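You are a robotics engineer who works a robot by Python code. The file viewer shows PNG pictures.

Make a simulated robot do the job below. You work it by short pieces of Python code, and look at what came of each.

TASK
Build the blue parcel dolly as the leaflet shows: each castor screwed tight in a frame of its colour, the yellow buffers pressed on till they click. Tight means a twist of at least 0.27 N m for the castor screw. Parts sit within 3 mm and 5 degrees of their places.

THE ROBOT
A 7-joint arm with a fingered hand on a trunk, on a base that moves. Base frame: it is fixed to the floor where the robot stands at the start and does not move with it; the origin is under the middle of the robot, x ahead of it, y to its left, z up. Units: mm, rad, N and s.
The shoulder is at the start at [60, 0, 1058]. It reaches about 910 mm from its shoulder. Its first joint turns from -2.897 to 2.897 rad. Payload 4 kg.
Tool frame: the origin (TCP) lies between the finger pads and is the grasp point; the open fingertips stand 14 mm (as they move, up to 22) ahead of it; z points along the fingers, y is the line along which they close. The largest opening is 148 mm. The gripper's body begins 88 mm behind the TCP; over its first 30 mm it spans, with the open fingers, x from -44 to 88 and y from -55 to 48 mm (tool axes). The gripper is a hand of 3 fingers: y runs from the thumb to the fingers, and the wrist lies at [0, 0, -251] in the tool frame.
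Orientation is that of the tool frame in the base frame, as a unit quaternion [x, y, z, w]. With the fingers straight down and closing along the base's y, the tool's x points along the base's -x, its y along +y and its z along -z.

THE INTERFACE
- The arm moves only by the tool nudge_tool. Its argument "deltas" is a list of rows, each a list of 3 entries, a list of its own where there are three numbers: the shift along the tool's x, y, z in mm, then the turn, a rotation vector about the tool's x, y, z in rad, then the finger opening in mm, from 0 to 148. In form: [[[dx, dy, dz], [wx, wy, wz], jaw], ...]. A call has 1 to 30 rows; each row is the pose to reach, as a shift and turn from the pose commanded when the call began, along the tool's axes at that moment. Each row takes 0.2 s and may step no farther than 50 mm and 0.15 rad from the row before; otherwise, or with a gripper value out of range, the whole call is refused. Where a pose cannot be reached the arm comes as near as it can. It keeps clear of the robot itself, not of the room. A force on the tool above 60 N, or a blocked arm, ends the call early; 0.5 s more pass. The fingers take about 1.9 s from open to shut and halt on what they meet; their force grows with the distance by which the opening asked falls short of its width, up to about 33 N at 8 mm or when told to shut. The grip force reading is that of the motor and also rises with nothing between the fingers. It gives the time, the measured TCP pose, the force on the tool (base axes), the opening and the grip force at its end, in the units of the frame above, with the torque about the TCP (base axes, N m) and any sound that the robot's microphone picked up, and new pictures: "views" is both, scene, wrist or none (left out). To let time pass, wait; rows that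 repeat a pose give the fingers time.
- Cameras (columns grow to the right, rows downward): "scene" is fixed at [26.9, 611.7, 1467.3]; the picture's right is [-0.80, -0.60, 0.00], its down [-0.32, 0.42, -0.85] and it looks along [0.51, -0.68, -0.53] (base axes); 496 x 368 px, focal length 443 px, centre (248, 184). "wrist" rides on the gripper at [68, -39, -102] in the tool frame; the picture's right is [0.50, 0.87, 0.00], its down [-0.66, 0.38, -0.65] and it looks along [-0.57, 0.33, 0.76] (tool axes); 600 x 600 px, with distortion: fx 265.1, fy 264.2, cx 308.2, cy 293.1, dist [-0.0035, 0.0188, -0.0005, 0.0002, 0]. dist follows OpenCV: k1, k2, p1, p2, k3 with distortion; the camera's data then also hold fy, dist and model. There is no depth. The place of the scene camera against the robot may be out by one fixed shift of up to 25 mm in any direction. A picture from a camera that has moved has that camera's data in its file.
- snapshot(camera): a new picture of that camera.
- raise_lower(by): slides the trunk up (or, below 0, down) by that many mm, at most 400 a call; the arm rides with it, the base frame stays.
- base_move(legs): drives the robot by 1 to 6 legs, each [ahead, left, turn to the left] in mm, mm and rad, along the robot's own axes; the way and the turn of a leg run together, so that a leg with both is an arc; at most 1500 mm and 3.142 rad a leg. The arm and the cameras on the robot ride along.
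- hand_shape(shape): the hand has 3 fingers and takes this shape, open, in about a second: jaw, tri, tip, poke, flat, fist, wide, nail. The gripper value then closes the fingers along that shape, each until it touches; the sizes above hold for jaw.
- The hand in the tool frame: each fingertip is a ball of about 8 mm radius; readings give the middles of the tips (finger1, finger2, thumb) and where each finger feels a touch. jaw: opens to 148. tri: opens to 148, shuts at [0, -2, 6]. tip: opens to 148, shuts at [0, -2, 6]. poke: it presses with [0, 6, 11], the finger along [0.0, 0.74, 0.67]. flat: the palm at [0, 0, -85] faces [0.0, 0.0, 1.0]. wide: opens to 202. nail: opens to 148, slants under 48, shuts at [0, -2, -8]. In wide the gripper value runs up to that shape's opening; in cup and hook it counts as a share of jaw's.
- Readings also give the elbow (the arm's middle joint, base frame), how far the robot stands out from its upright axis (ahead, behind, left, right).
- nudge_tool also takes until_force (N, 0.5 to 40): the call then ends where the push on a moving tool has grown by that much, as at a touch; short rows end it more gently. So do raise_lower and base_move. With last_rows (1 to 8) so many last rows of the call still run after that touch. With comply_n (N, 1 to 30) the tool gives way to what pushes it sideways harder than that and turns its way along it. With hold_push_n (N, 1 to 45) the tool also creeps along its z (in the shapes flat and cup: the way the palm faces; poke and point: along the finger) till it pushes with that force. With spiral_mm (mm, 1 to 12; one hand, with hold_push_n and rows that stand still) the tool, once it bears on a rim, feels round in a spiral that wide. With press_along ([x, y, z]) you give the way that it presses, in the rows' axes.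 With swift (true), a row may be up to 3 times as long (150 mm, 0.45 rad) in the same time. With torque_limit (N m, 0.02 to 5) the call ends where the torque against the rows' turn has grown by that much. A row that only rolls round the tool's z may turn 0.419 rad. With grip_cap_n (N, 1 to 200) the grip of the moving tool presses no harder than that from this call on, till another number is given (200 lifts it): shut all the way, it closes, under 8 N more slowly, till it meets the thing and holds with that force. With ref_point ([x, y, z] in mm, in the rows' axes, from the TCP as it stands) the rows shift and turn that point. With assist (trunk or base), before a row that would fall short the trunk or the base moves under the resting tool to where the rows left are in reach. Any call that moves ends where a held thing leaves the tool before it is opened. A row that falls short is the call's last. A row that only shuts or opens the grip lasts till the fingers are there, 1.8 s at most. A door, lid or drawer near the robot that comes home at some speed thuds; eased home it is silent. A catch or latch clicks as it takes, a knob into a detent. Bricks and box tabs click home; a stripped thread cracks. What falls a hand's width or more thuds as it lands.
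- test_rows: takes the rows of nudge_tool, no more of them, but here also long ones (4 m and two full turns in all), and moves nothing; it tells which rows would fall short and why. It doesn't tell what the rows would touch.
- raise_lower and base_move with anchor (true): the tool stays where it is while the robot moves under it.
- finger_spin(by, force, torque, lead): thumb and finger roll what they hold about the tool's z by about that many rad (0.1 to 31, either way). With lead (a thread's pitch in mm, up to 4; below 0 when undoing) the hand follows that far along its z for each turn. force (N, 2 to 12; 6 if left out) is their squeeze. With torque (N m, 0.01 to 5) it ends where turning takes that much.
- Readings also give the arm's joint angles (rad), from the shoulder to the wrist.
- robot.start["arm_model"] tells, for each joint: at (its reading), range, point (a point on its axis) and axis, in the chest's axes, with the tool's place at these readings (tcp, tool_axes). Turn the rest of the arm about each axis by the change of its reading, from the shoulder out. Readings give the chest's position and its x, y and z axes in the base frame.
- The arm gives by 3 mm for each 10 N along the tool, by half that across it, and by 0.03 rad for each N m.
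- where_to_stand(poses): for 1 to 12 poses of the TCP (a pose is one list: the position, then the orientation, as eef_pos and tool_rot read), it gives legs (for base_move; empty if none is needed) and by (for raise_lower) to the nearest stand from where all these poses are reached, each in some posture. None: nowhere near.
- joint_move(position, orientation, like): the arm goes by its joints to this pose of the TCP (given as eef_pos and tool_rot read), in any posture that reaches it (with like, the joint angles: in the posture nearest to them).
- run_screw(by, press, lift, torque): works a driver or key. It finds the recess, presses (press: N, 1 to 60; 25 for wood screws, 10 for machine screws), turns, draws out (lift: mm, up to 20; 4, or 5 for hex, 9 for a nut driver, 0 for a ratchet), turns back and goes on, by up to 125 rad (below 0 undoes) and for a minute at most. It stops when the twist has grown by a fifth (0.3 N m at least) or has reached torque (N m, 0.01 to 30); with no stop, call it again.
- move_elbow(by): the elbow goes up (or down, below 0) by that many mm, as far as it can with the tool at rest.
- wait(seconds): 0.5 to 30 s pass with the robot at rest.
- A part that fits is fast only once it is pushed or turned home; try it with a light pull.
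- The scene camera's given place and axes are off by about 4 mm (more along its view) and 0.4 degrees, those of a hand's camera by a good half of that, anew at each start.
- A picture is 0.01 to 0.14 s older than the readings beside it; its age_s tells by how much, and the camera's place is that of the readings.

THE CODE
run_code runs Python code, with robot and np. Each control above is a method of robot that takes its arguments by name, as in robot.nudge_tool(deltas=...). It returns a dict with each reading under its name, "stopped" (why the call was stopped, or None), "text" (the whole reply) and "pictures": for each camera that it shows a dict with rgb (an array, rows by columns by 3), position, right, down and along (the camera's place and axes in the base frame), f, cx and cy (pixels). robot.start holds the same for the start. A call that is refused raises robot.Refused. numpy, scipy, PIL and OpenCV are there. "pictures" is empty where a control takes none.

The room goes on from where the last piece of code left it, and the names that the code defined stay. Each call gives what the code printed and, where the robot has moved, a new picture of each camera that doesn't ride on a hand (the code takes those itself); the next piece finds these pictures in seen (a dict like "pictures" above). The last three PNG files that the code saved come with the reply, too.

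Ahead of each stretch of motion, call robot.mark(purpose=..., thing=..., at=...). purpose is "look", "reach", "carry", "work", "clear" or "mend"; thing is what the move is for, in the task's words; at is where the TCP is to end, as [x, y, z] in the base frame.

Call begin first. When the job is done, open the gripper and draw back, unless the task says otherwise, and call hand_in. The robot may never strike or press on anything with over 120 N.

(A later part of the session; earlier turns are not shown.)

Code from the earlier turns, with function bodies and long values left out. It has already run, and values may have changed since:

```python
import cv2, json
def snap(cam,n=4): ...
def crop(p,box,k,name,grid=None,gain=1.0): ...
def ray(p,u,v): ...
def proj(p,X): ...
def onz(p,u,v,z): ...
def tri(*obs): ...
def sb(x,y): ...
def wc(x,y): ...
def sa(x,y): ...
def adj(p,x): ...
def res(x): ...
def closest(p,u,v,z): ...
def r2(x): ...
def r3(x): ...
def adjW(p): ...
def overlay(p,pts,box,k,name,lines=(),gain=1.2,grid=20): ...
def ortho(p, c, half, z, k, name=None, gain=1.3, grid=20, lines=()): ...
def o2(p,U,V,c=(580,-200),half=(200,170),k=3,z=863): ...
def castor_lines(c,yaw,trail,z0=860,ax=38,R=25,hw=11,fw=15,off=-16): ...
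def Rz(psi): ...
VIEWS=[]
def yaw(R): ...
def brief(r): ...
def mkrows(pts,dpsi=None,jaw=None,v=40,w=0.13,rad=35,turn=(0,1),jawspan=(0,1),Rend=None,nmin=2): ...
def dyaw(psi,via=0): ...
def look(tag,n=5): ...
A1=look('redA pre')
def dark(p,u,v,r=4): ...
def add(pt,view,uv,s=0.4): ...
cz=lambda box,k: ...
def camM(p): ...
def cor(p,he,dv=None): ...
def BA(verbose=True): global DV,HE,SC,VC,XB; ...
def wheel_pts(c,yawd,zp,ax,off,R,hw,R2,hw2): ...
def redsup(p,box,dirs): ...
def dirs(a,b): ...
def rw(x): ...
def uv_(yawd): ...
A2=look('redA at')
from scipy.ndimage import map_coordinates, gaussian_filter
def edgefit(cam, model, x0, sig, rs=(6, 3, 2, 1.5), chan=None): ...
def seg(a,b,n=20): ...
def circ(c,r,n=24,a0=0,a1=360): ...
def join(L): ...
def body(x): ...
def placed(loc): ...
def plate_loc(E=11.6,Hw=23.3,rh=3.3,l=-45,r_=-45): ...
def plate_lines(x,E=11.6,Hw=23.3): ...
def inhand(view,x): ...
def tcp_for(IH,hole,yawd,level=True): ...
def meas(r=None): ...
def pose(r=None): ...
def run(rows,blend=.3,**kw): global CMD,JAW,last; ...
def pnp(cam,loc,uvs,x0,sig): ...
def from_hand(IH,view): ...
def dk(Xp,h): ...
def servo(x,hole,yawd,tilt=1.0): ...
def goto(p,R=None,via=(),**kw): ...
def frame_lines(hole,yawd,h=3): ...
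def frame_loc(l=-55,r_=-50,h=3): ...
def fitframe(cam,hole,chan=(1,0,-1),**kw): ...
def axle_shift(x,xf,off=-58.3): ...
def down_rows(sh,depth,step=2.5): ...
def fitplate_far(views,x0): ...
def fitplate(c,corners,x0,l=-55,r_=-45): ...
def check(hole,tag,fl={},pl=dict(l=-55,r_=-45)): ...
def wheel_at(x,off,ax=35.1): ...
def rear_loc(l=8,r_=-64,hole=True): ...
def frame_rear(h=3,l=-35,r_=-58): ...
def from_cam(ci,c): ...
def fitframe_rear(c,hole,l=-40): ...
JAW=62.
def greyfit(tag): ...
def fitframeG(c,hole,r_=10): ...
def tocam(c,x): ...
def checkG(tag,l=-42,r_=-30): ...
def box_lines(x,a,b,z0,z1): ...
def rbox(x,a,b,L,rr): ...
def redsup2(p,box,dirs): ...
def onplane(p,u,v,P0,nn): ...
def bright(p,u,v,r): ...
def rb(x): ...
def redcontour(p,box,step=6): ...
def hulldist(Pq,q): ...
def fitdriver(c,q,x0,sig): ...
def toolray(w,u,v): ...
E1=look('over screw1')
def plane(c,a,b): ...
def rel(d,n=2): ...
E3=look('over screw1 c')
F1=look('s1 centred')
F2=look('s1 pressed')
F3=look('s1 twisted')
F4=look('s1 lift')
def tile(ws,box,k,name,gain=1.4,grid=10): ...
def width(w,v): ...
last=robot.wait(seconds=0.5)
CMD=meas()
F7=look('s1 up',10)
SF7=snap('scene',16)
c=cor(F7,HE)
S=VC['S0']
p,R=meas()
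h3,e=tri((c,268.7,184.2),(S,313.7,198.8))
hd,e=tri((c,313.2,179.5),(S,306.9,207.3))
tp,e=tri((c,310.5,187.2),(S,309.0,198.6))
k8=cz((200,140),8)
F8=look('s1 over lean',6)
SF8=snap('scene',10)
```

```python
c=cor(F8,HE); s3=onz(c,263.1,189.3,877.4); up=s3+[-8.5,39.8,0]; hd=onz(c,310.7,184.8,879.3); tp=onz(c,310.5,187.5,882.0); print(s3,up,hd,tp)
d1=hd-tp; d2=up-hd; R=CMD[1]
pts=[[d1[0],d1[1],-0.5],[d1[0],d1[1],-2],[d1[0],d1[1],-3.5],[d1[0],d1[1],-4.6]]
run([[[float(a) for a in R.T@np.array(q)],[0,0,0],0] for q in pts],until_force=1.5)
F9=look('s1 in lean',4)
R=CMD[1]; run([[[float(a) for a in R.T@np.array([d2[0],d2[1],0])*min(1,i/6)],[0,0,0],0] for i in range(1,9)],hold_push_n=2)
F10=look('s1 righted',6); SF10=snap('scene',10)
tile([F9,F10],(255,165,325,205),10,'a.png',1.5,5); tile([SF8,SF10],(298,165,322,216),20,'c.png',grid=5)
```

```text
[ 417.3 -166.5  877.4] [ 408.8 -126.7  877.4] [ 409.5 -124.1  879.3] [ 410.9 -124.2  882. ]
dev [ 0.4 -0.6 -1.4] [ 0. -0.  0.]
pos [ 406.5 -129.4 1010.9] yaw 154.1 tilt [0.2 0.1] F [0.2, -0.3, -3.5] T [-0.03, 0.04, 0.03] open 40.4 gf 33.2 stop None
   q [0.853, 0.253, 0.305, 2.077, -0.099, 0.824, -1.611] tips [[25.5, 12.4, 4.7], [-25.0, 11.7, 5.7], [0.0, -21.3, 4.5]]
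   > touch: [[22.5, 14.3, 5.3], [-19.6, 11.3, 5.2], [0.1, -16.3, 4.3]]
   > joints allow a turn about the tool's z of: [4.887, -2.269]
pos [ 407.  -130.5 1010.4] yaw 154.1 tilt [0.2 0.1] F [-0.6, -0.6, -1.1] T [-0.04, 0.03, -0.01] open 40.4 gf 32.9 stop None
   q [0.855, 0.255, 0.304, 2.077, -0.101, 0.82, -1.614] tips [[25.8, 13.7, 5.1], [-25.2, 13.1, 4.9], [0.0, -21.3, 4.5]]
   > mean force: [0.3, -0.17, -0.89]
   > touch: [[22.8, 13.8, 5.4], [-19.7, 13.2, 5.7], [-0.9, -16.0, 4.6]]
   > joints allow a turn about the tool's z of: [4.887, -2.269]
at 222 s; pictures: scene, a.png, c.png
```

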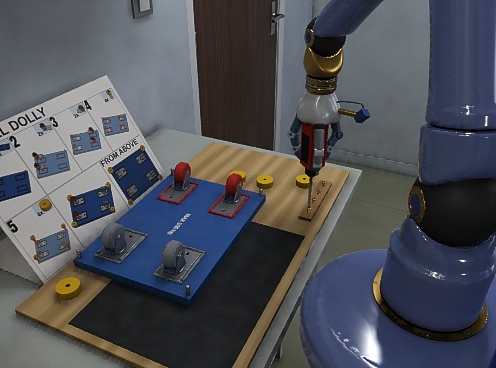

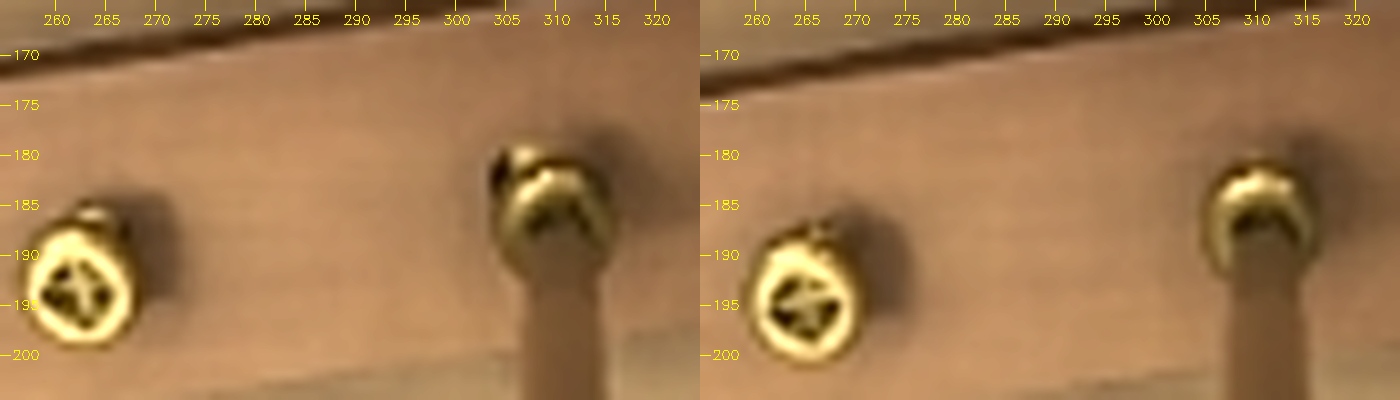

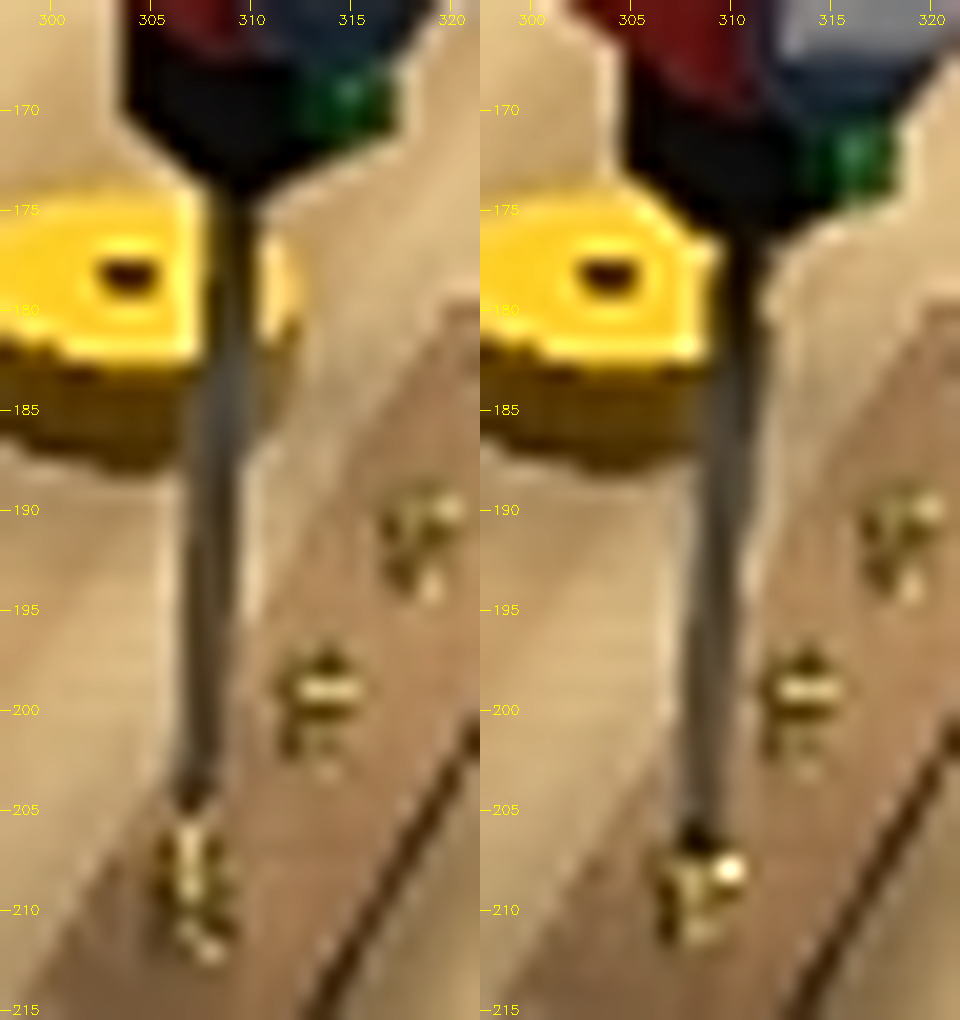

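```python
def ringfit(c,X0,a0=0,a1=360,r=4.2):
    # centre of the bright top ring by colour: match a ring of high yellow-ness
    im=c['rgb'].astype(float); y=np.sqrt(np.clip(im[...,1]-im[...,2],0,None))-np.sqrt(np.clip(im[...,0]-im[...,1],0,None)); y=gaussian_filter(y,.6)
    def sc(d):
        X_=np.array(X0)+[d[0],d[1],0]; f=lambda rr:(lambda q:map_coordinates(y,[q[:,1],q[:,0]],order=3).mean())(proj(c,circ(X_,rr,36,a0,a1)[0]))
        return -(f(4.4)-f(5.8))
    from scipy.optimize import minimize
    g=min(((sc((a,b)),a,b) for a in np.arange(-2,2.1,.5) for b in np.arange(-2,2.1,.5)))
    r_=minimize(sc,g[1:],method='Nelder-Mead',options=dict(xatol=.02,fatol=1e-3,initial_simplex=np.array(g[1:])+[[0,0],[.3,0],[0,.3]])); return np.array(X0)+[*r_.x,0]
ZH=876.6
def rackview(w,ks):
    c=cor(w,HE); return {k:ringfit(c,np.r_[XB[k][:2],ZH]) for k in ks}
for nm,w in dict(A1=A1,E1=E1,E3=E3,F1=F1,F2=F2,F3=F3,F4=F4,F10=F10).items():
    o=rackview(w,['scr4','scr3','scr2']); print(nm,o['scr4']-o['scr3'],o['scr3']-o['scr2'],o['scr3'])
o=rackview(F10,['scr4','scr3','scr2']); overlay(cor(F10,HE),[],(210,165,325,215),12,'a.png',[circ(X_,5.1,30,0,372)[0] for X_ in o.values()])
```

```text
A1 [-8.  39.5  0. ] [-8.8 39.8  0. ] [ 414.6 -166.9  876.6]
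E1 [-9.  39.8  0. ] [-7.8 39.2  0. ] [ 415.1 -167.3  876.6]
E3 [-8.8 39.3  0. ] [-9.  39.4  0. ] [ 416.  -166.1  876.6]
F1 [-14.5  35.2   0. ] [ 0.7 39.9  0. ] [ 420.8 -163.3  876.6]
F2 [-6.6 44.7  0. ] [-6.2 33.3  0. ] [ 415.  -170.9  876.6]
F3 [-9.8 39.4  0. ] [-8.6 39.6  0. ] [ 418.2 -166.5  876.6]
F4 [-9.5 39.4  0. ] [-8.4 39.6  0. ] [ 416.7 -168.2  876.6]
F10 [-9.8 40.4  0. ] [-8.7 39.5  0. ] [ 417.9 -166.8  876.6]
at 222 s; pictures: a.png
```

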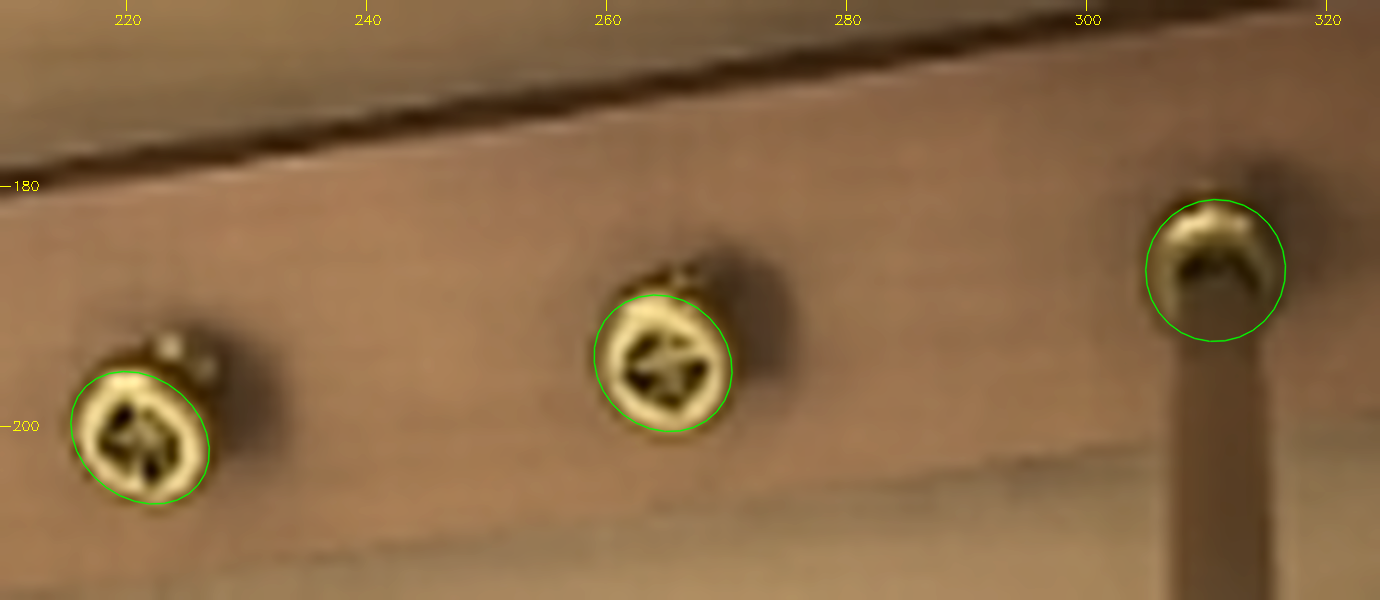

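```python
def brows(pts):
    R=CMD[1]; return [[[float(a) for a in R.T@np.array(q,float)],[0,0,0],JAW] for q in pts]
run(brows([[0.9*min(1,i/2),-0.8*min(1,i/2),0] for i in range(1,6)]),hold_push_n=6)
F11=look('s1 centred',5); SF11=snap('scene',8); o=rackview(F11,['scr4','scr3']); print(o['scr4']-o['scr3'])
run(brows([[0,0,z] for z in (1,2,3,4,5,6)]))
F12=look('s1 lift3',5); SF12=snap('scene',8); o=rackview(F12,['scr4','scr3']); print(o['scr4']-o['scr3'])
tile([F11,F12],(255,165,325,205),10,'a.png',1.5,5); tile([SF11,SF12],(298,165,322,216),20,'c.png',grid=5)
```

```text
pos [ 406.2 -131.4 1010.9] yaw 154.1 tilt [0.2 0.1] F [0.2, 0.2, 3.0] T [0.01, 0.02, 0.04] open 40.4 gf 33.3 stop None
   q [0.855, 0.26, 0.302, 2.072, -0.101, 0.822, -1.616] tips [[25.8, 13.7, 5.1], [-25.2, 13.1, 4.9], [0.0, -21.3, 4.5]]
   > mean force: [-0.18, -0.2, 2.67]
   > touch: [[21.8, 14.2, 5.1], [-20.4, 13.2, 4.8], [-0.4, -15.6, 4.4]]
   > joints allow a turn about the tool's z of: [4.887, -2.269]
[-8.8 39.5  0. ]
dev [ 0.3 -1.2 -3.5] [0. 0. 0.]
pos [ 406.5 -132.6 1013.4] yaw 154.1 tilt [0.2 0.1] F [0.4, 0.1, -2.3] T [-0.02, 0.0, 0.02] open 40.4 gf 33.0 stop None
   q [0.857, 0.251, 0.302, 2.068, -0.098, 0.833, -1.62] tips [[25.8, 13.7, 5.1], [-25.2, 13.1, 4.9], [0.0, -21.3, 4.5]]
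   > touch: [[22.0, 13.9, 5.6], [-20.5, 12.7, 5.2], [1.0, -16.9, 4.0]]
   > joints allow a turn about the tool's z of: [4.887, -2.269]
[-8.7 40.   0. ]
at 229 s; pictures: scene, a.png, c.png
```

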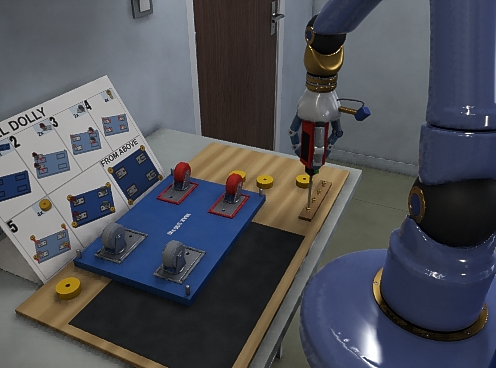

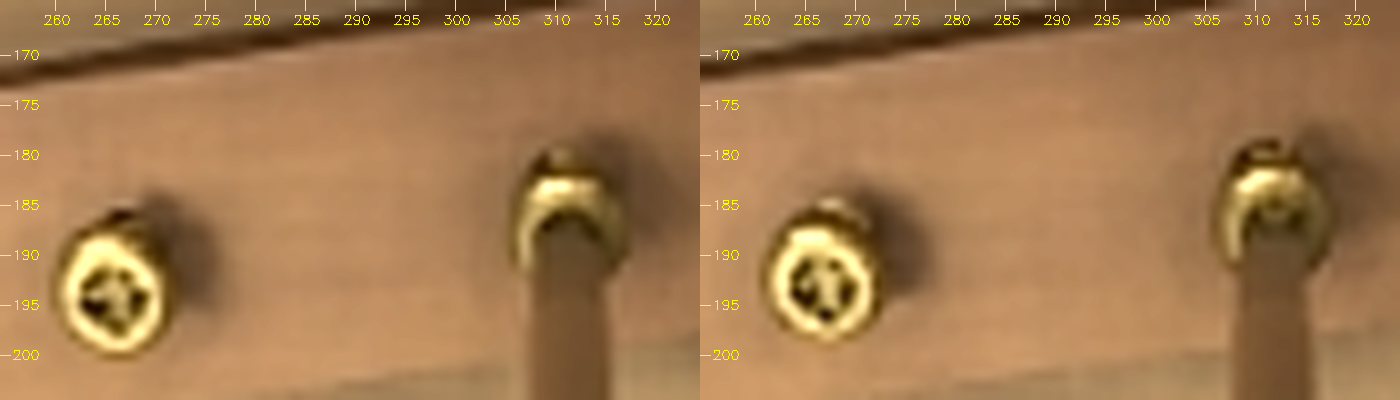

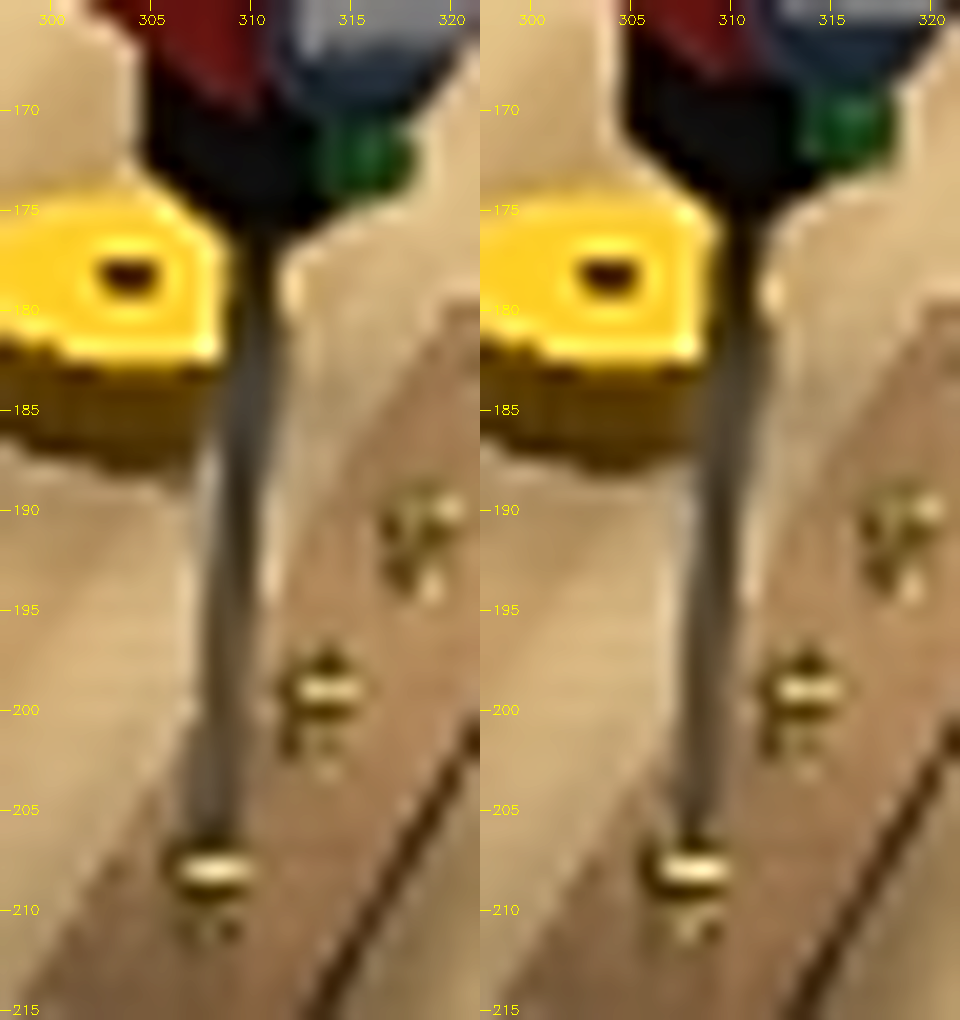

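```python
w=look('cur',3)
s=snap('scene',3)
from PIL import Image
Image.fromarray(np.clip(w['rgb'],0,255).astype(np.uint8)).resize((1000,1000),Image.LANCZOS).save('w.png')
Image.fromarray(np.clip(s['rgb'],0,255).astype(np.uint8)).resize((1240,920),Image.LANCZOS).save('s.png')
```

```text
at 229 s; pictures: w.png, s.png
```

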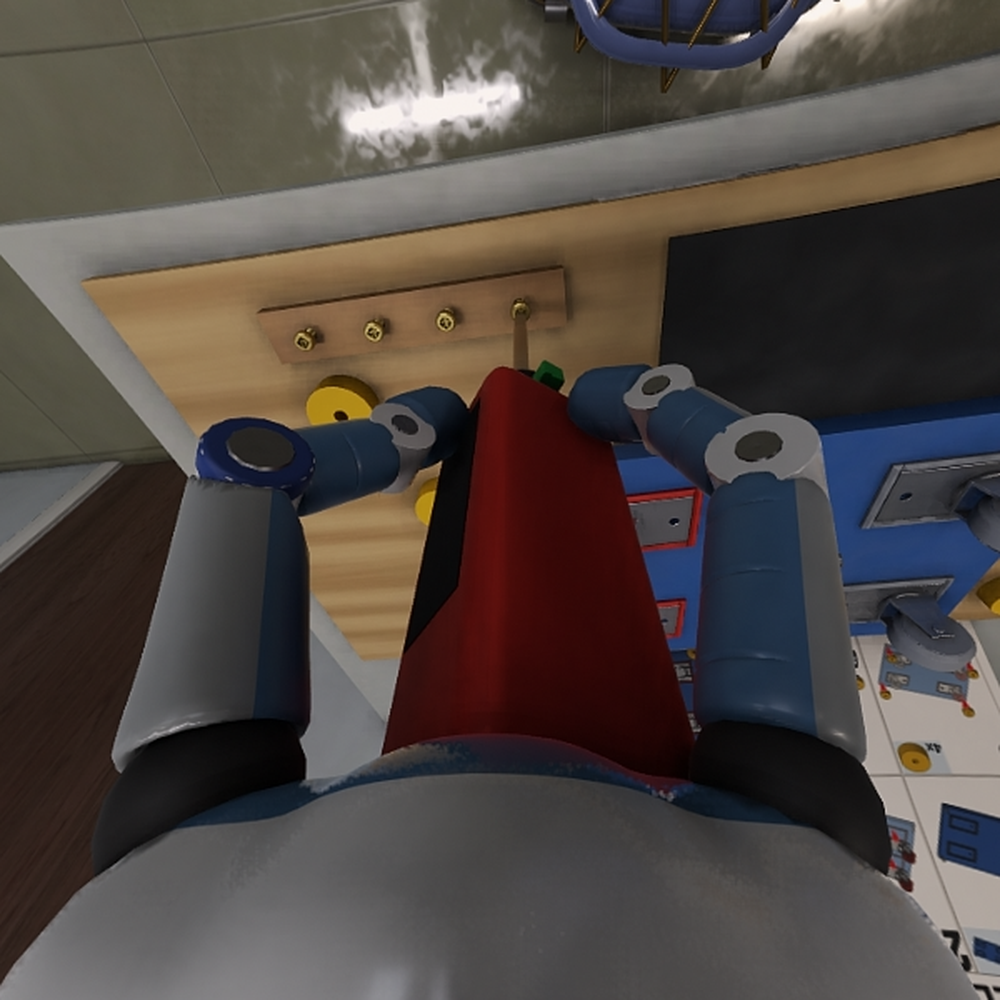

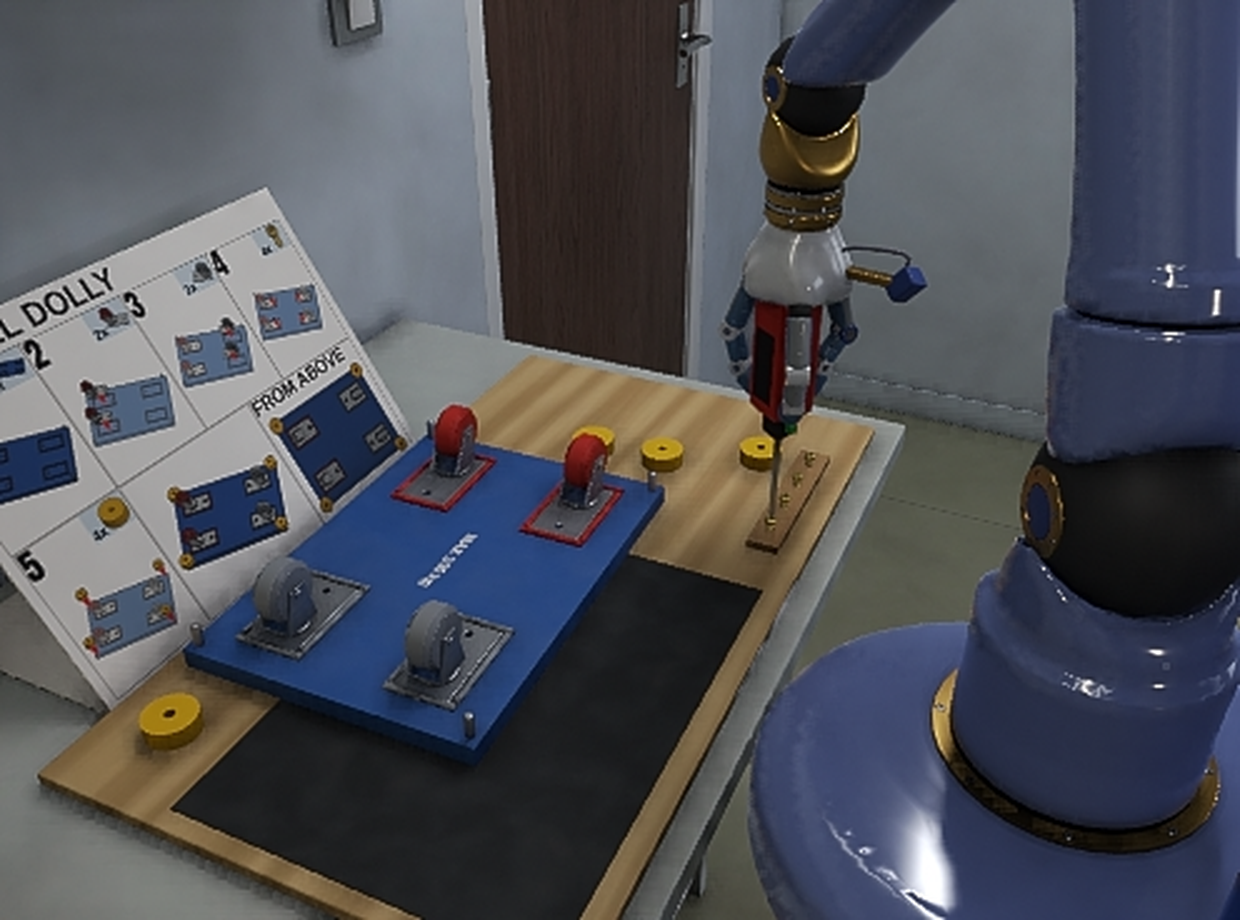

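```python
w=look('cur',10)
s=snap('scene',10)
crop(w,(250,155,340,230),11,'w.png',10,1.5)
crop(s,(285,165,340,225),16,'s.png',10,1.5)
print(last['text'])
print([ (i,v['tag']) for i,v in enumerate(VIEWS)][-30:])
print(robot.start['text'] if 'text' in robot.start else robot.start.keys())
```

```text
clock: 228.8
eef_pos: [406.5, -132.6, 1013.4]
tool_rot: [0.224, 0.975, 0.001, 0.002]
wrist_force: [0.4, 0.1, -2.3]
wrist_torque: [-0.02, 0.0, 0.02]
opening: 40.4
grasp_force: 33.0
shape: jaw
fingertips: [[25.8, 13.7, 5.1], [-25.2, 13.1, 4.9], [0.0, -21.3, 4.5]]
touch: [[22.0, 13.9, 5.6], [-20.5, 12.7, 5.2], [1.0, -16.9, 4.0]]
joint angles: [0.857, 0.251, 0.302, 2.068, -0.098, 0.833, -1.62]
elbow: [174.1, -2.5, 1456.4]
joints allow a turn about the tool's z of: [4.887, -2.269]
trunk travel left (down, up): [-572.0, 18.0]
robot x, y, heading: [31.2, 82.1, -0.002]
stands out: [445.0, 315.0, 320.0, 319.0]
chest position: [30.1, 79.4, 1137.6]
chest axes: [[1.0, -0.0016, -0.0001], [0.0016, 1.0, 0.0], [0.0001, 0.0, 1.0]]
[(37, 'driver around'), (38, 'driver palm'), (39, 'driver palm'), (40, 'driver aligned'), (41, 'driver held'), (42, 'driver held'), (43, 'driver lifted'), (44, 'over screw1'), (45, 'over screw1 b'), (46, 'over screw1 c'), (47, 'screw1 up'), (48, 's1 centred'), (49, 's1 pressed'), (50, 's1 twisted'), (51, 's1 lift'), (52, 's1 motor'), (53, 'x'), (54, 'x'), (55, 'x'), (56, 'x'), (57, 's1 lift2'), (58, 's1 up'), (59, 's1 up'), (60, 's1 over lean'), (61, 's1 in lean'), (62, 's1 righted'), (63, 's1 centred'), (64, 's1 lift3'), (65, 'cur'), (66, 'cur')]
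clock: 0.0
eef_pos: [259.7, -220.4, 1159.0]
tool_rot: [0.0, 1.0, 0.0, 0.0]
wrist_force: [0.3, -0.2, -0.2]
wrist_torque: [-0.01, 0.01, -0.05]
opening: 147.9
grasp_force: 0.3
shape: jaw
fingertips: [[70.7, 41.3, 6.4], [-71.1, 40.8, 6.0], [0.8, -82.9, 5.2]]
joint angles: [0.281, -0.218, -0.45, 1.829, -0.094, 1.51, -2.288]
elbow: [17.8, -4.0, 1394.8]
trunk travel left (down, up): [-493.0, 97.0]
robot x, y, heading: [-2.1, -1.2, -0.002]
stands out: [342.0, 285.0, 320.0, 311.0]
chest position: [0.6, 0.1, 1058.8]
chest axes: [[1.0, 0.0, 0.0], [0.0, 1.0, 0.0], [0.0, 0.0, 1.0]]
at 229 s; pictures: w.png, s.png
```

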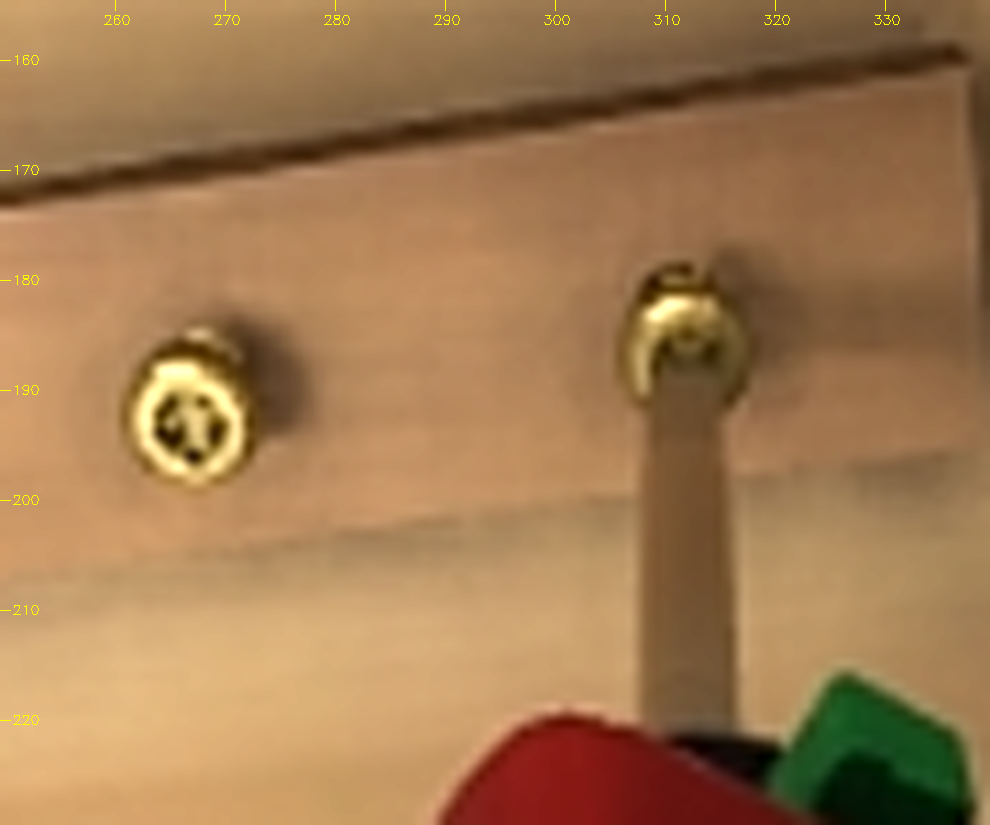

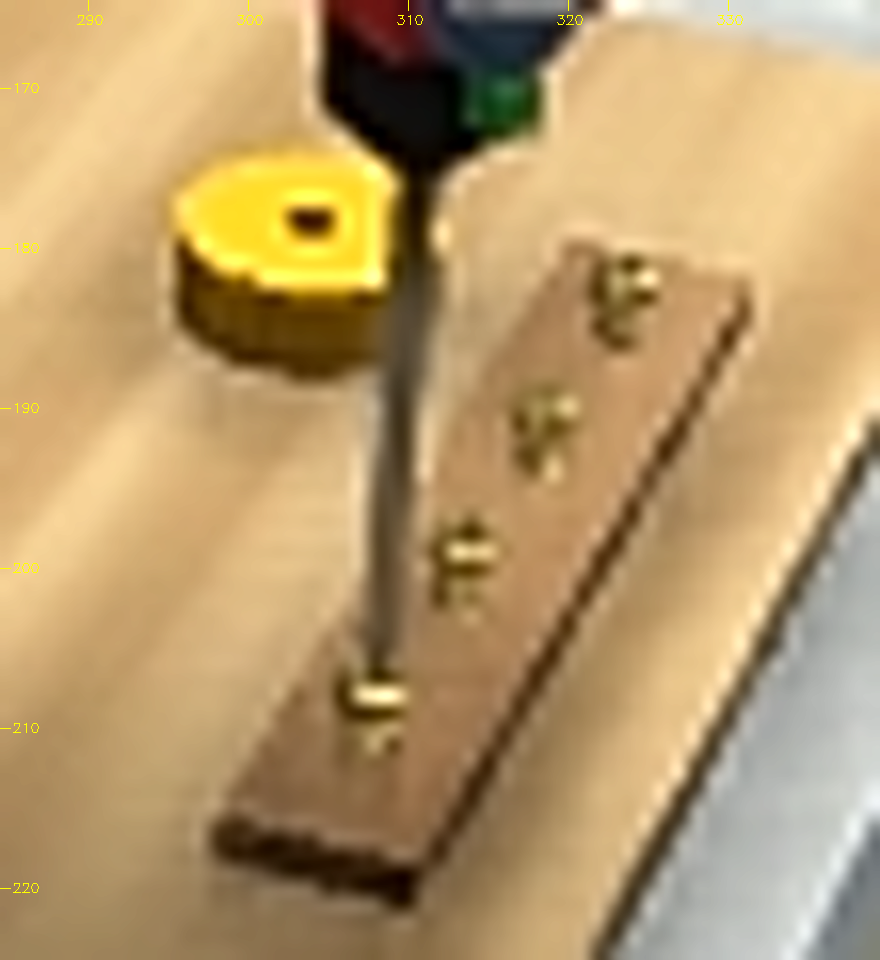

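```python
def grid_(ids,box,k,name,gain=1.6,nc=4):
    ims=[]
    for i in ids:
        w=VIEWS[i]; c=crop(w,box,k,'/tmp/t.jpg',10,gain); 
        cv2.putText(c,'%d %s z%.1f F%.1f'%(i,w['tag'],w['r']['eef_pos'][2],w['r']['wrist_force'][2]),(5,c.shape[0]-8),0,0.5,(255,255,255),1); ims.append(c)
    while len(ims)%nc: ims.append(np.zeros_like(ims[0]))
    Image.fromarray(np.vstack([np.hstack(ims[i:i+nc]) for i in range(0,len(ims),nc)])).save(name)
grid_([43,44,45,46,47,48,49,50,51,52,53,56],(295,170,325,202),12,'a.png')
grid_([57,58,59,60,61,62,63,64,66],(295,170,325,202),12,'b.png')
for i in range(43,67):
    r=VIEWS[i]['r']; print(i,VIEWS[i]['tag'],r['clock'],r['eef_pos'],r['wrist_force'],r['wrist_torque'],r['fingertips'])
```

```text
43 driver lifted 94.2 [483.4, 526.8, 1075.8] [0.2, 0.0, -3.1] [0.01, 0.04, 0.0] [[26.1, 14.8, 5.7], [-24.6, 12.9, 4.8], [-0.3, -25.3, 5.2]]
44 over screw1 99.4 [403.8, -128.4, 1020.7] [0.0, -0.1, -3.3] [0.0, 0.05, -0.05] [[26.1, 14.8, 5.7], [-24.6, 12.9, 4.8], [-0.3, -24.5, 3.9]]
45 over screw1 b 100.3 [409.9, -127.2, 1016.0] [0.0, 0.4, -3.0] [-0.05, 0.0, 0.03] [[26.1, 14.8, 5.7], [-24.6, 12.9, 4.8], [-0.3, -24.5, 3.9]]
46 over screw1 c 100.9 [407.6, -127.5, 1015.8] [0.6, 0.2, -3.4] [-0.02, 0.02, 0.02] [[26.1, 14.8, 5.7], [-24.6, 12.9, 4.8], [-0.3, -24.5, 3.9]]
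47 screw1 up 193.3 [408.9, -129.5, 1012.6] [0.1, 0.4, -3.8] [0.01, 0.02, -0.01] [[26.4, 14.7, 5.0], [-25.0, 12.8, 4.8], [0.2, -22.7, 3.6]]
48 s1 centred 194.1 [405.5, -129.0, 1013.8] [-1.1, 0.0, -3.2] [0.01, 0.01, -0.01] [[26.4, 14.7, 5.0], [-25.0, 12.8, 4.8], [0.2, -22.7, 3.6]]
49 s1 pressed 195.9 [406.2, -128.8, 1010.1] [-0.3, -0.3, 3.3] [0.09, 0.0, -0.01] [[26.2, 13.0, 4.7], [-25.0, 12.8, 4.8], [0.2, -22.7, 3.6]]
50 s1 twisted 203.3 [406.0, -128.8, 1009.7] [0.2, 0.9, 3.9] [-0.02, -0.01, 0.04] [[26.1, 13.7, 5.3], [-24.9, 12.4, 5.0], [0.2, -22.7, 3.6]]
51 s1 lift 204.3 [407.4, -127.9, 1015.3] [-0.6, 0.1, -2.7] [-0.01, 0.02, 0.02] [[26.1, 13.7, 5.3], [-24.9, 12.4, 5.0], [0.2, -22.7, 3.6]]
52 s1 motor 207.0 [406.6, -128.4, 1008.3] [-0.4, 0.0, 7.1] [0.09, 0.06, 0.02] [[26.1, 12.9, 4.5], [-25.3, 13.3, 5.3], [0.3, -21.5, 4.0]]
53 x 207.0 [406.6, -128.4, 1008.3] [-0.4, 0.0, 7.1] [0.09, 0.06, 0.02] [[26.1, 12.9, 4.5], [-25.3, 13.3, 5.3], [0.3, -21.5, 4.0]]
54 x 207.0 [406.6, -128.4, 1008.3] [-0.4, 0.0, 7.1] [0.09, 0.06, 0.02] [[26.1, 12.9, 4.5], [-25.3, 13.3, 5.3], [0.3, -21.5, 4.0]]
55 x 207.0 [406.6, -128.4, 1008.3] [-0.4, 0.0, 7.1] [0.09, 0.06, 0.02] [[26.1, 12.9, 4.5], [-25.3, 13.3, 5.3], [0.3, -21.5, 4.0]]
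56 x 211.4 [406.1, -128.7, 1008.2] [-1.0, -1.2, 8.9] [-0.03, 0.11, 0.05] [[26.1, 12.9, 4.5], [-25.0, 11.7, 5.7], [-0.5, -21.0, 3.0]]
57 s1 lift2 216.0 [406.0, -128.9, 1014.9] [-0.8, 0.2, -3.9] [-0.02, 0.04, -0.02] [[25.7, 13.4, 5.2], [-25.0, 11.7, 5.7], [-0.5, -21.0, 3.0]]
58 s1 up 217.6 [406.8, -131.7, 1037.5] [-0.3, -0.5, -3.0] [-0.02, 0.0, 0.0] [[25.7, 13.4, 5.2], [-25.0, 11.7, 5.7], [-0.5, -21.0, 3.0]]
59 s1 up 217.6 [406.8, -131.7, 1037.5] [-0.3, -0.5, -3.0] [-0.02, 0.0, 0.0] [[25.7, 13.4, 5.2], [-25.0, 11.7, 5.7], [-0.5, -21.0, 3.0]]
60 s1 over lean 218.8 [407.0, -128.9, 1016.4] [0.5, -0.1, -3.8] [-0.04, 0.02, 0.0] [[25.5, 12.4, 4.7], [-25.0, 11.7, 5.7], [0.0, -21.3, 4.5]]
61 s1 in lean 219.9 [406.5, -129.4, 1010.9] [0.2, -0.3, -3.5] [-0.03, 0.04, 0.03] [[25.5, 12.4, 4.7], [-25.0, 11.7, 5.7], [0.0, -21.3, 4.5]]
62 s1 righted 221.8 [407.0, -130.5, 1010.4] [-0.6, -0.6, -1.1] [-0.04, 0.03, -0.01] [[25.8, 13.7, 5.1], [-25.2, 13.1, 4.9], [0.0, -21.3, 4.5]]
63 s1 centred 223.0 [406.2, -131.4, 1010.9] [0.2, 0.2, 3.0] [0.01, 0.02, 0.04] [[25.8, 13.7, 5.1], [-25.2, 13.1, 4.9], [0.0, -21.3, 4.5]]
64 s1 lift3 228.8 [406.5, -132.6, 1013.4] [0.4, 0.1, -2.3] [-0.02, 0.0, 0.02] [[25.8, 13.7, 5.1], [-25.2, 13.1, 4.9], [0.0, -21.3, 4.5]]
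65 cur 228.8 [406.5, -132.6, 1013.4] [0.4, 0.1, -2.3] [-0.02, 0.0, 0.02] [[25.8, 13.7, 5.1], [-25.2, 13.1, 4.9], [0.0, -21.3, 4.5]]
66 cur 228.8 [406.5, -132.6, 1013.4] [0.4, 0.1, -2.3] [-0.02, 0.0, 0.02] [[25.8, 13.7, 5.1], [-25.2, 13.1, 4.9], [0.0, -21.3, 4.5]]
at 229 s; pictures: a.png, b.png
```

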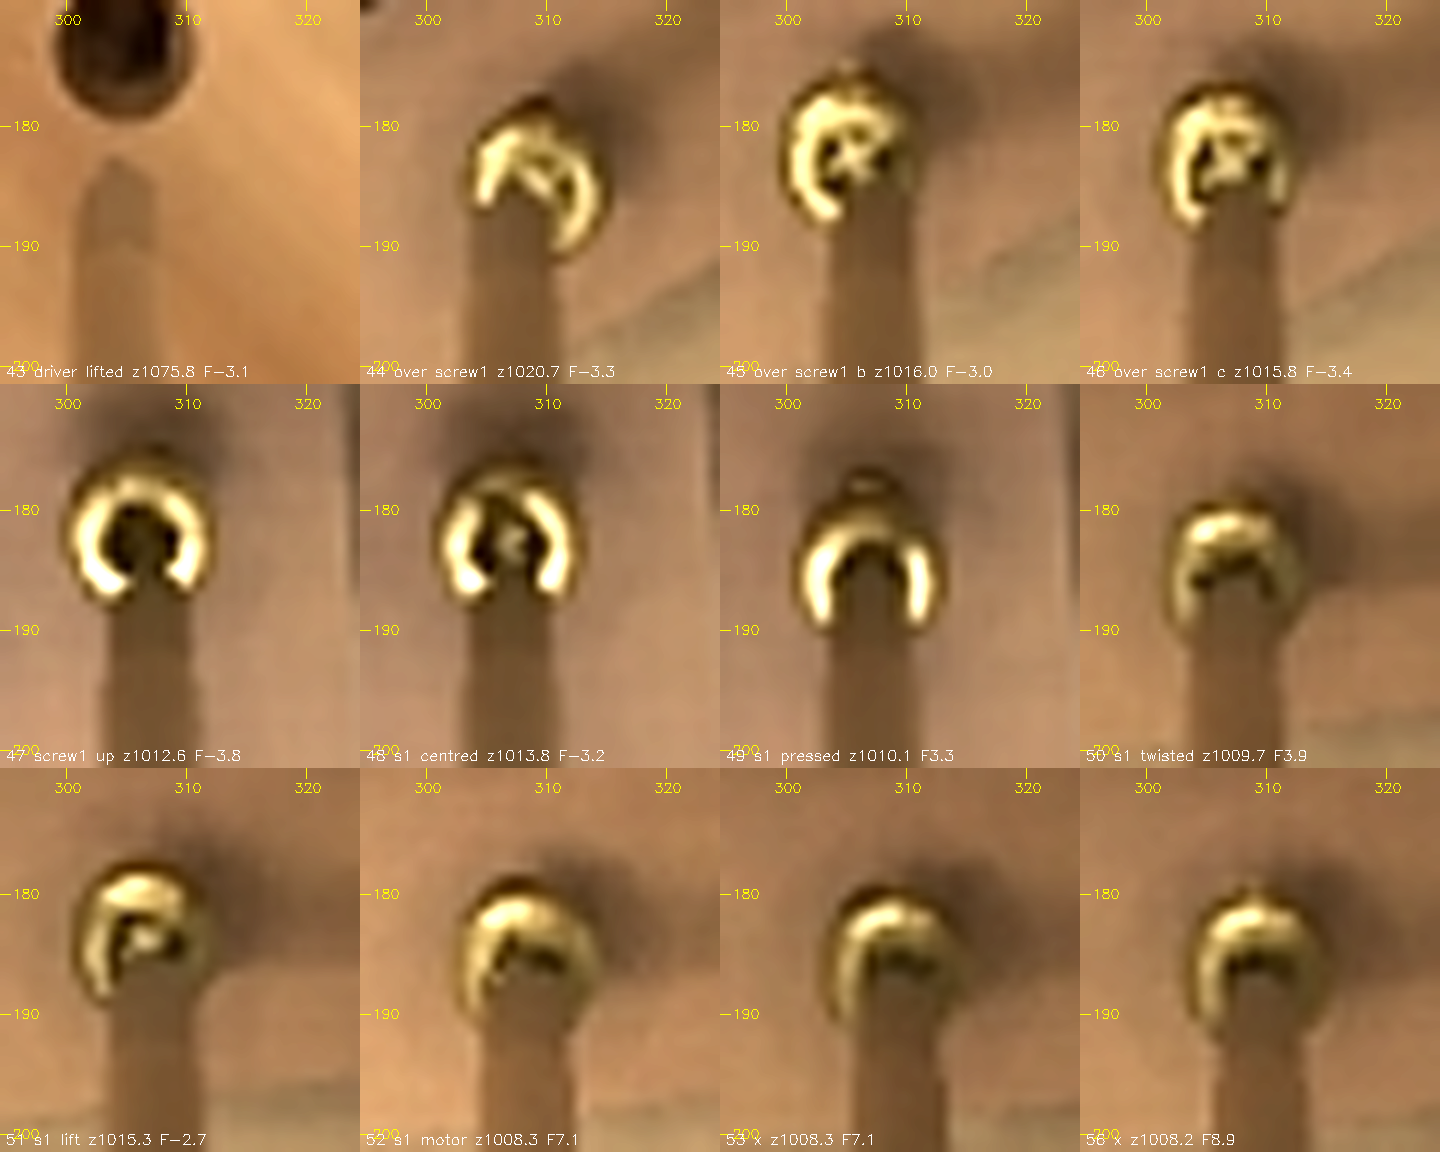

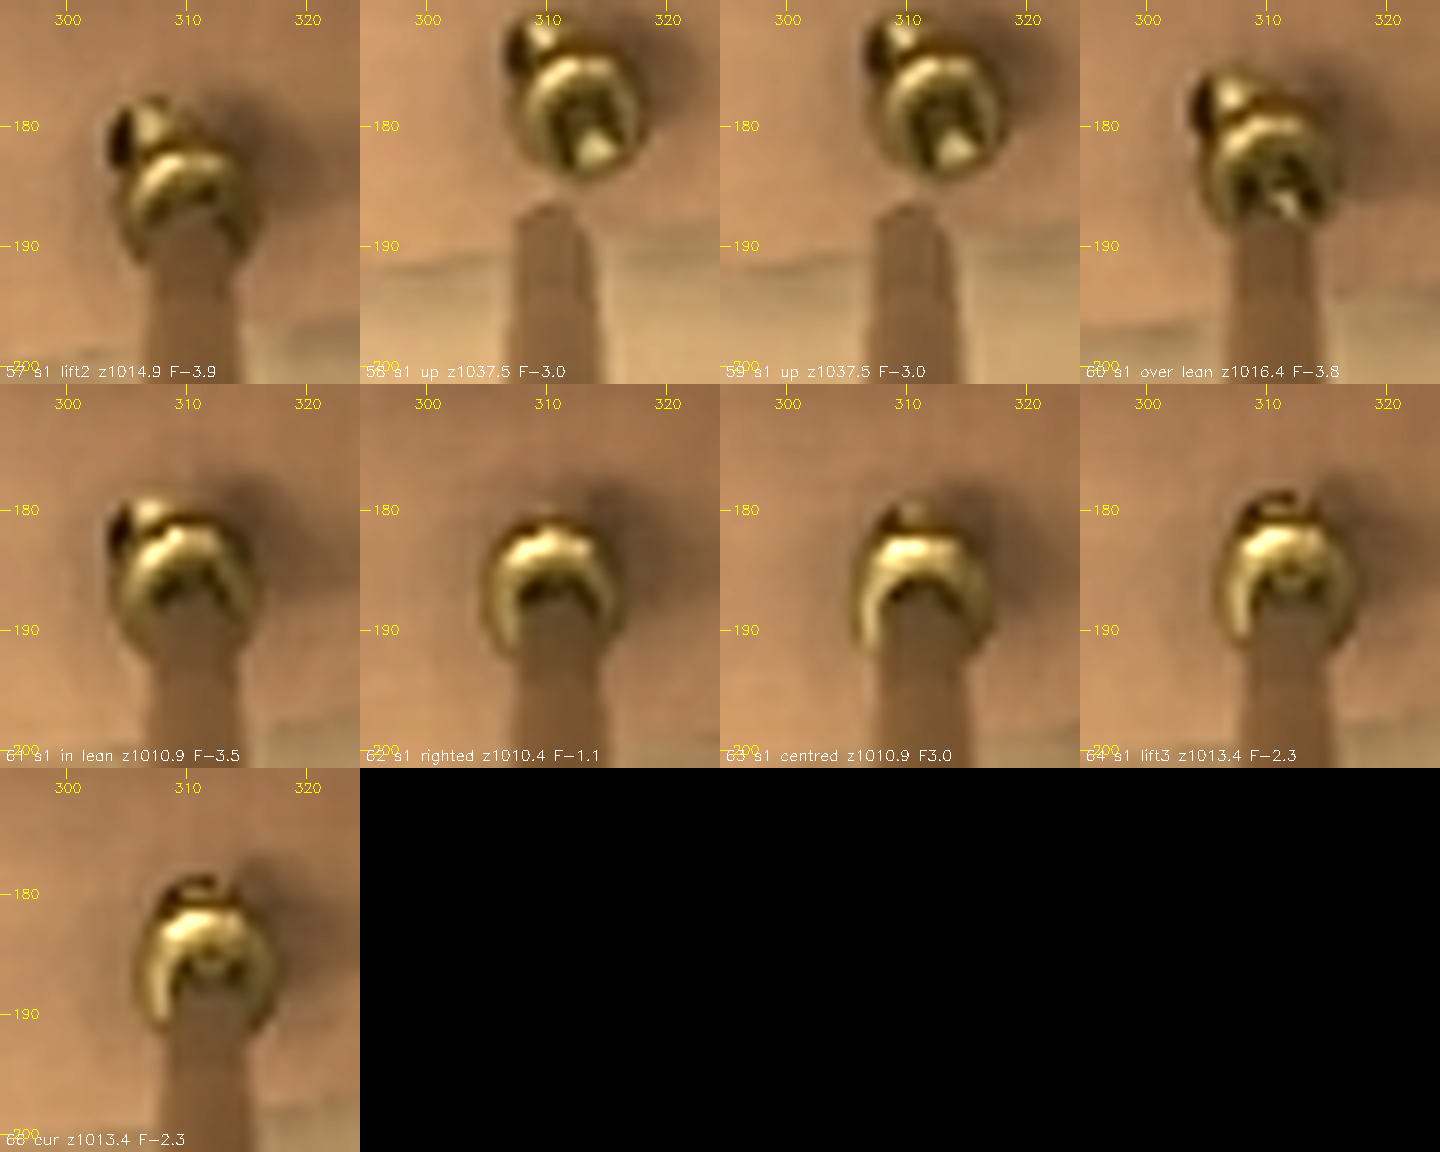

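```python
from scipy.optimize import least_squares
from scipy.ndimage import gaussian_filter, map_coordinates
def reg(w,ref,cref,planes,verbose=True):
    # refine the pose of wrist view w against ref (camera cref) using flat patches; returns corrected camera
    g0=gaussian_filter(ref['rgb'].astype(float),(0.8,0.8,0)); g1=gaussian_filter(w['rgb'].astype(float),(0.8,0.8,0))
    samp=lambda g,q:np.stack([map_coordinates(g[...,k],[q[:,1],q[:,0]],order=1) for k in range(3)],1)
    c=cor(w,HE); out=[]
    for P in planes:
        a=samp(g0,proj(cref,P)); n=lambda a:(a-a.mean(0))/(a.std()+1e-6)
        an=n(a); q1=proj(c,P); best=None
        f=lambda d:(n(samp(g1,q1+d))-an).ravel()
        d0=min(((np.sum(f(np.array([i,j]))**2),i,j) for i in range(-4,5) for j in range(-4,5)))[1:]
        r=least_squares(f,np.array(d0,float)+.01,diff_step=None,x_scale=1,jac='3-point'); X=P.mean(0); out.append((X,proj(c,X)[0]+r.x,np.sqrt(np.mean(r.fun**2))))
    def res(dv):
        cc=cor(w,HE,dv); return np.r_[np.concatenate([(proj(cc,X)[0]-q)/.15 for X,q,e in out]),dv[:3]/2,dv[3:]/0.004]
    r=least_squares(res,np.zeros(6),x_scale=[1,1,1,.004,.004,.004])
    if verbose: print(w['tag'],'dv',r.x[:3].round(2),np.degrees(r.x[3:]).round(2),'res',(r.fun[:-6]*.15).round(1),'tcp z %.2f'%(w['r']['eef_pos'][2]+r.x[2]))
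    return cor(w,HE,r.x)
def patch(c,u,v,z,h=7,st=.8):
    X=onz(c,u,v,z); g=np.arange(-h,h+.01,st); return np.array([[X[0]+a,X[1]+b,z] for a in g for b in g])
ref=VIEWS[66]; cref=cor(ref,HE)
PT=[patch(cref,338,161,866.5),patch(cref,339,195,866.5),patch(cref,155,188,866.5),patch(cref,169,219,866.5),patch(cref,50,167,860),patch(cref,401,143,860.5),patch(cref,266.7,193,877,5),patch(cref,224.5,197,877,5),patch(cref,183.5,203,877,5),patch(cref,419,296,882,8),patch(cref,536,280,882,8)]
CR={}
for i in [50,51,52,56,57,58,60,61,62,63,64,66]:
    CR[i]=reg(VIEWS[i],ref,cref,PT)
```

```text
s1 twisted dv [-0.9 -0.  -1.2] [-0.1 -0.1 -0.1] res [-0.1 -0.   0.1  0.  -0.  -0.1  0.4  0.1 -0.2 -0.1 -0.1 -0.   0.1  0.1 -0.1 -0.   0.1 -0.  -0.3  0.4  0.2 -0.3] tcp z 1008.54
s1 lift dv [-0.2  1.3  0.1] [-0.  -0.1  0.1] res [-0.3 -0.   0.2  0.3  0.  -0.1  0.4  0.  -0.1 -0.2 -0.1 -0.1  0.1  0.1 -0.1 -0.1 -0.   0.1 -0.1  0.4  0.1 -0.3] tcp z 1015.39
s1 motor dv [-1.7  1.1  0.3] [ 0.  -0.1 -0. ] res [-0.2  0.   0.2 -0.  -0.  -0.1  0.3  0.1 -0.1 -0.1 -0.2 -0.   0.1  0.2  0.  -0.  -0.  -0.1 -0.4  0.4  0.2 -0.3] tcp z 1008.59
x dv [ 0.3 -1.  -0. ] [-0.  -0.1  0.1] res [-0.1 -0.1 -0.   0.1 -0.1 -0.1  0.6  0.2 -0.1 -0.1 -0.  -0.1  0.   0.1 -0.1  0.   0.  -0.1 -0.4  0.4  0.1 -0.3] tcp z 1008.18
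s1 lift2 dv [ 0.9 -0.1  0.9] [ 0.1 -0.   0. ] res [-0.3  0.1  0.2 -0.   0.1  0.1 -0.1 -0.7 -0.1  0.1  0.  -0.   0.1  0.1  0.1  0.1  0.   0.1 -0.2  0.4  0.1 -0.3] tcp z 1015.76
s1 up dv [ 8.2 -1.8  3.3] [0.1 1.7 0.3] res [-0.1  0.4  0.   0.3  0.1 -0.1 -0.2  0.6 -0.2 -0.4 -0.5  0.8  0.1  0.1  0.  -0.  -0.2 -0.2  0.7 -3.7  0.6  1.7] tcp z 1040.80
s1 over lean dv [-0.3 -0.5 -0.3] [0.  0.  0.1] res [-0.3  0.   0.2 -0.3  0.2 -0.1  0.1 -0.  -0.1  0.   0.   0.  -0.1  0.2  0.   0.1  0.1 -0.1 -0.   0.1  0.   0. ] tcp z 1016.11
s1 in lean dv [-0.6  0.2  0.7] [ 0.  -0.1 -0. ] res [-0.3 -0.1  0.2  0.2 -0.1 -0.1  0.8  0.2 -0.2 -0.   0.  -0.2  0.   0.  -0.  -0.  -0.  -0.1 -0.4  0.4  0.1 -0.2] tcp z 1011.64
s1 righted dv [-0.7 -0.1 -0.6] [ 0.  -0.1 -0. ] res [-0.2 -0.1  0.2  0.4  0.  -0.1  0.4  0.  -0.2 -0.1 -0.1 -0.1  0.   0.1 -0.1 -0.1  0.  -0.1 -0.2  0.3  0.1 -0.4] tcp z 1009.79
s1 centred dv [0.2 0.7 0.8] [-0.1 -0.1 -0. ] res [-0.1 -0.  -0.   0.3 -0.  -0.1  0.4 -0.  -0.1 -0.1 -0.  -0.   0.1  0.1 -0.1 -0.  -0.  -0.1 -0.1  0.3  0.1 -0.3] tcp z 1011.66
s1 lift3 dv [ 0.1 -0.   0. ] [0. 0. 0.] res [-0. -0. -0.  0.  0.  0.  0. -0. -0.  0.  0. -0.  0. -0. -0. -0. -0. -0.  0. -0. -0. -0.] tcp z 1013.42
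cur dv [-0. -0. -0.] [ 0. -0.  0.] res [ 0.  0. -0. -0.  0.  0.  0.  0. -0. -0.  0.  0.  0.  0.  0.  0.  0.  0.  0.  0. -0.  0.] tcp z 1013.40
at 229 s; pictures: none, as the robot has not moved
```

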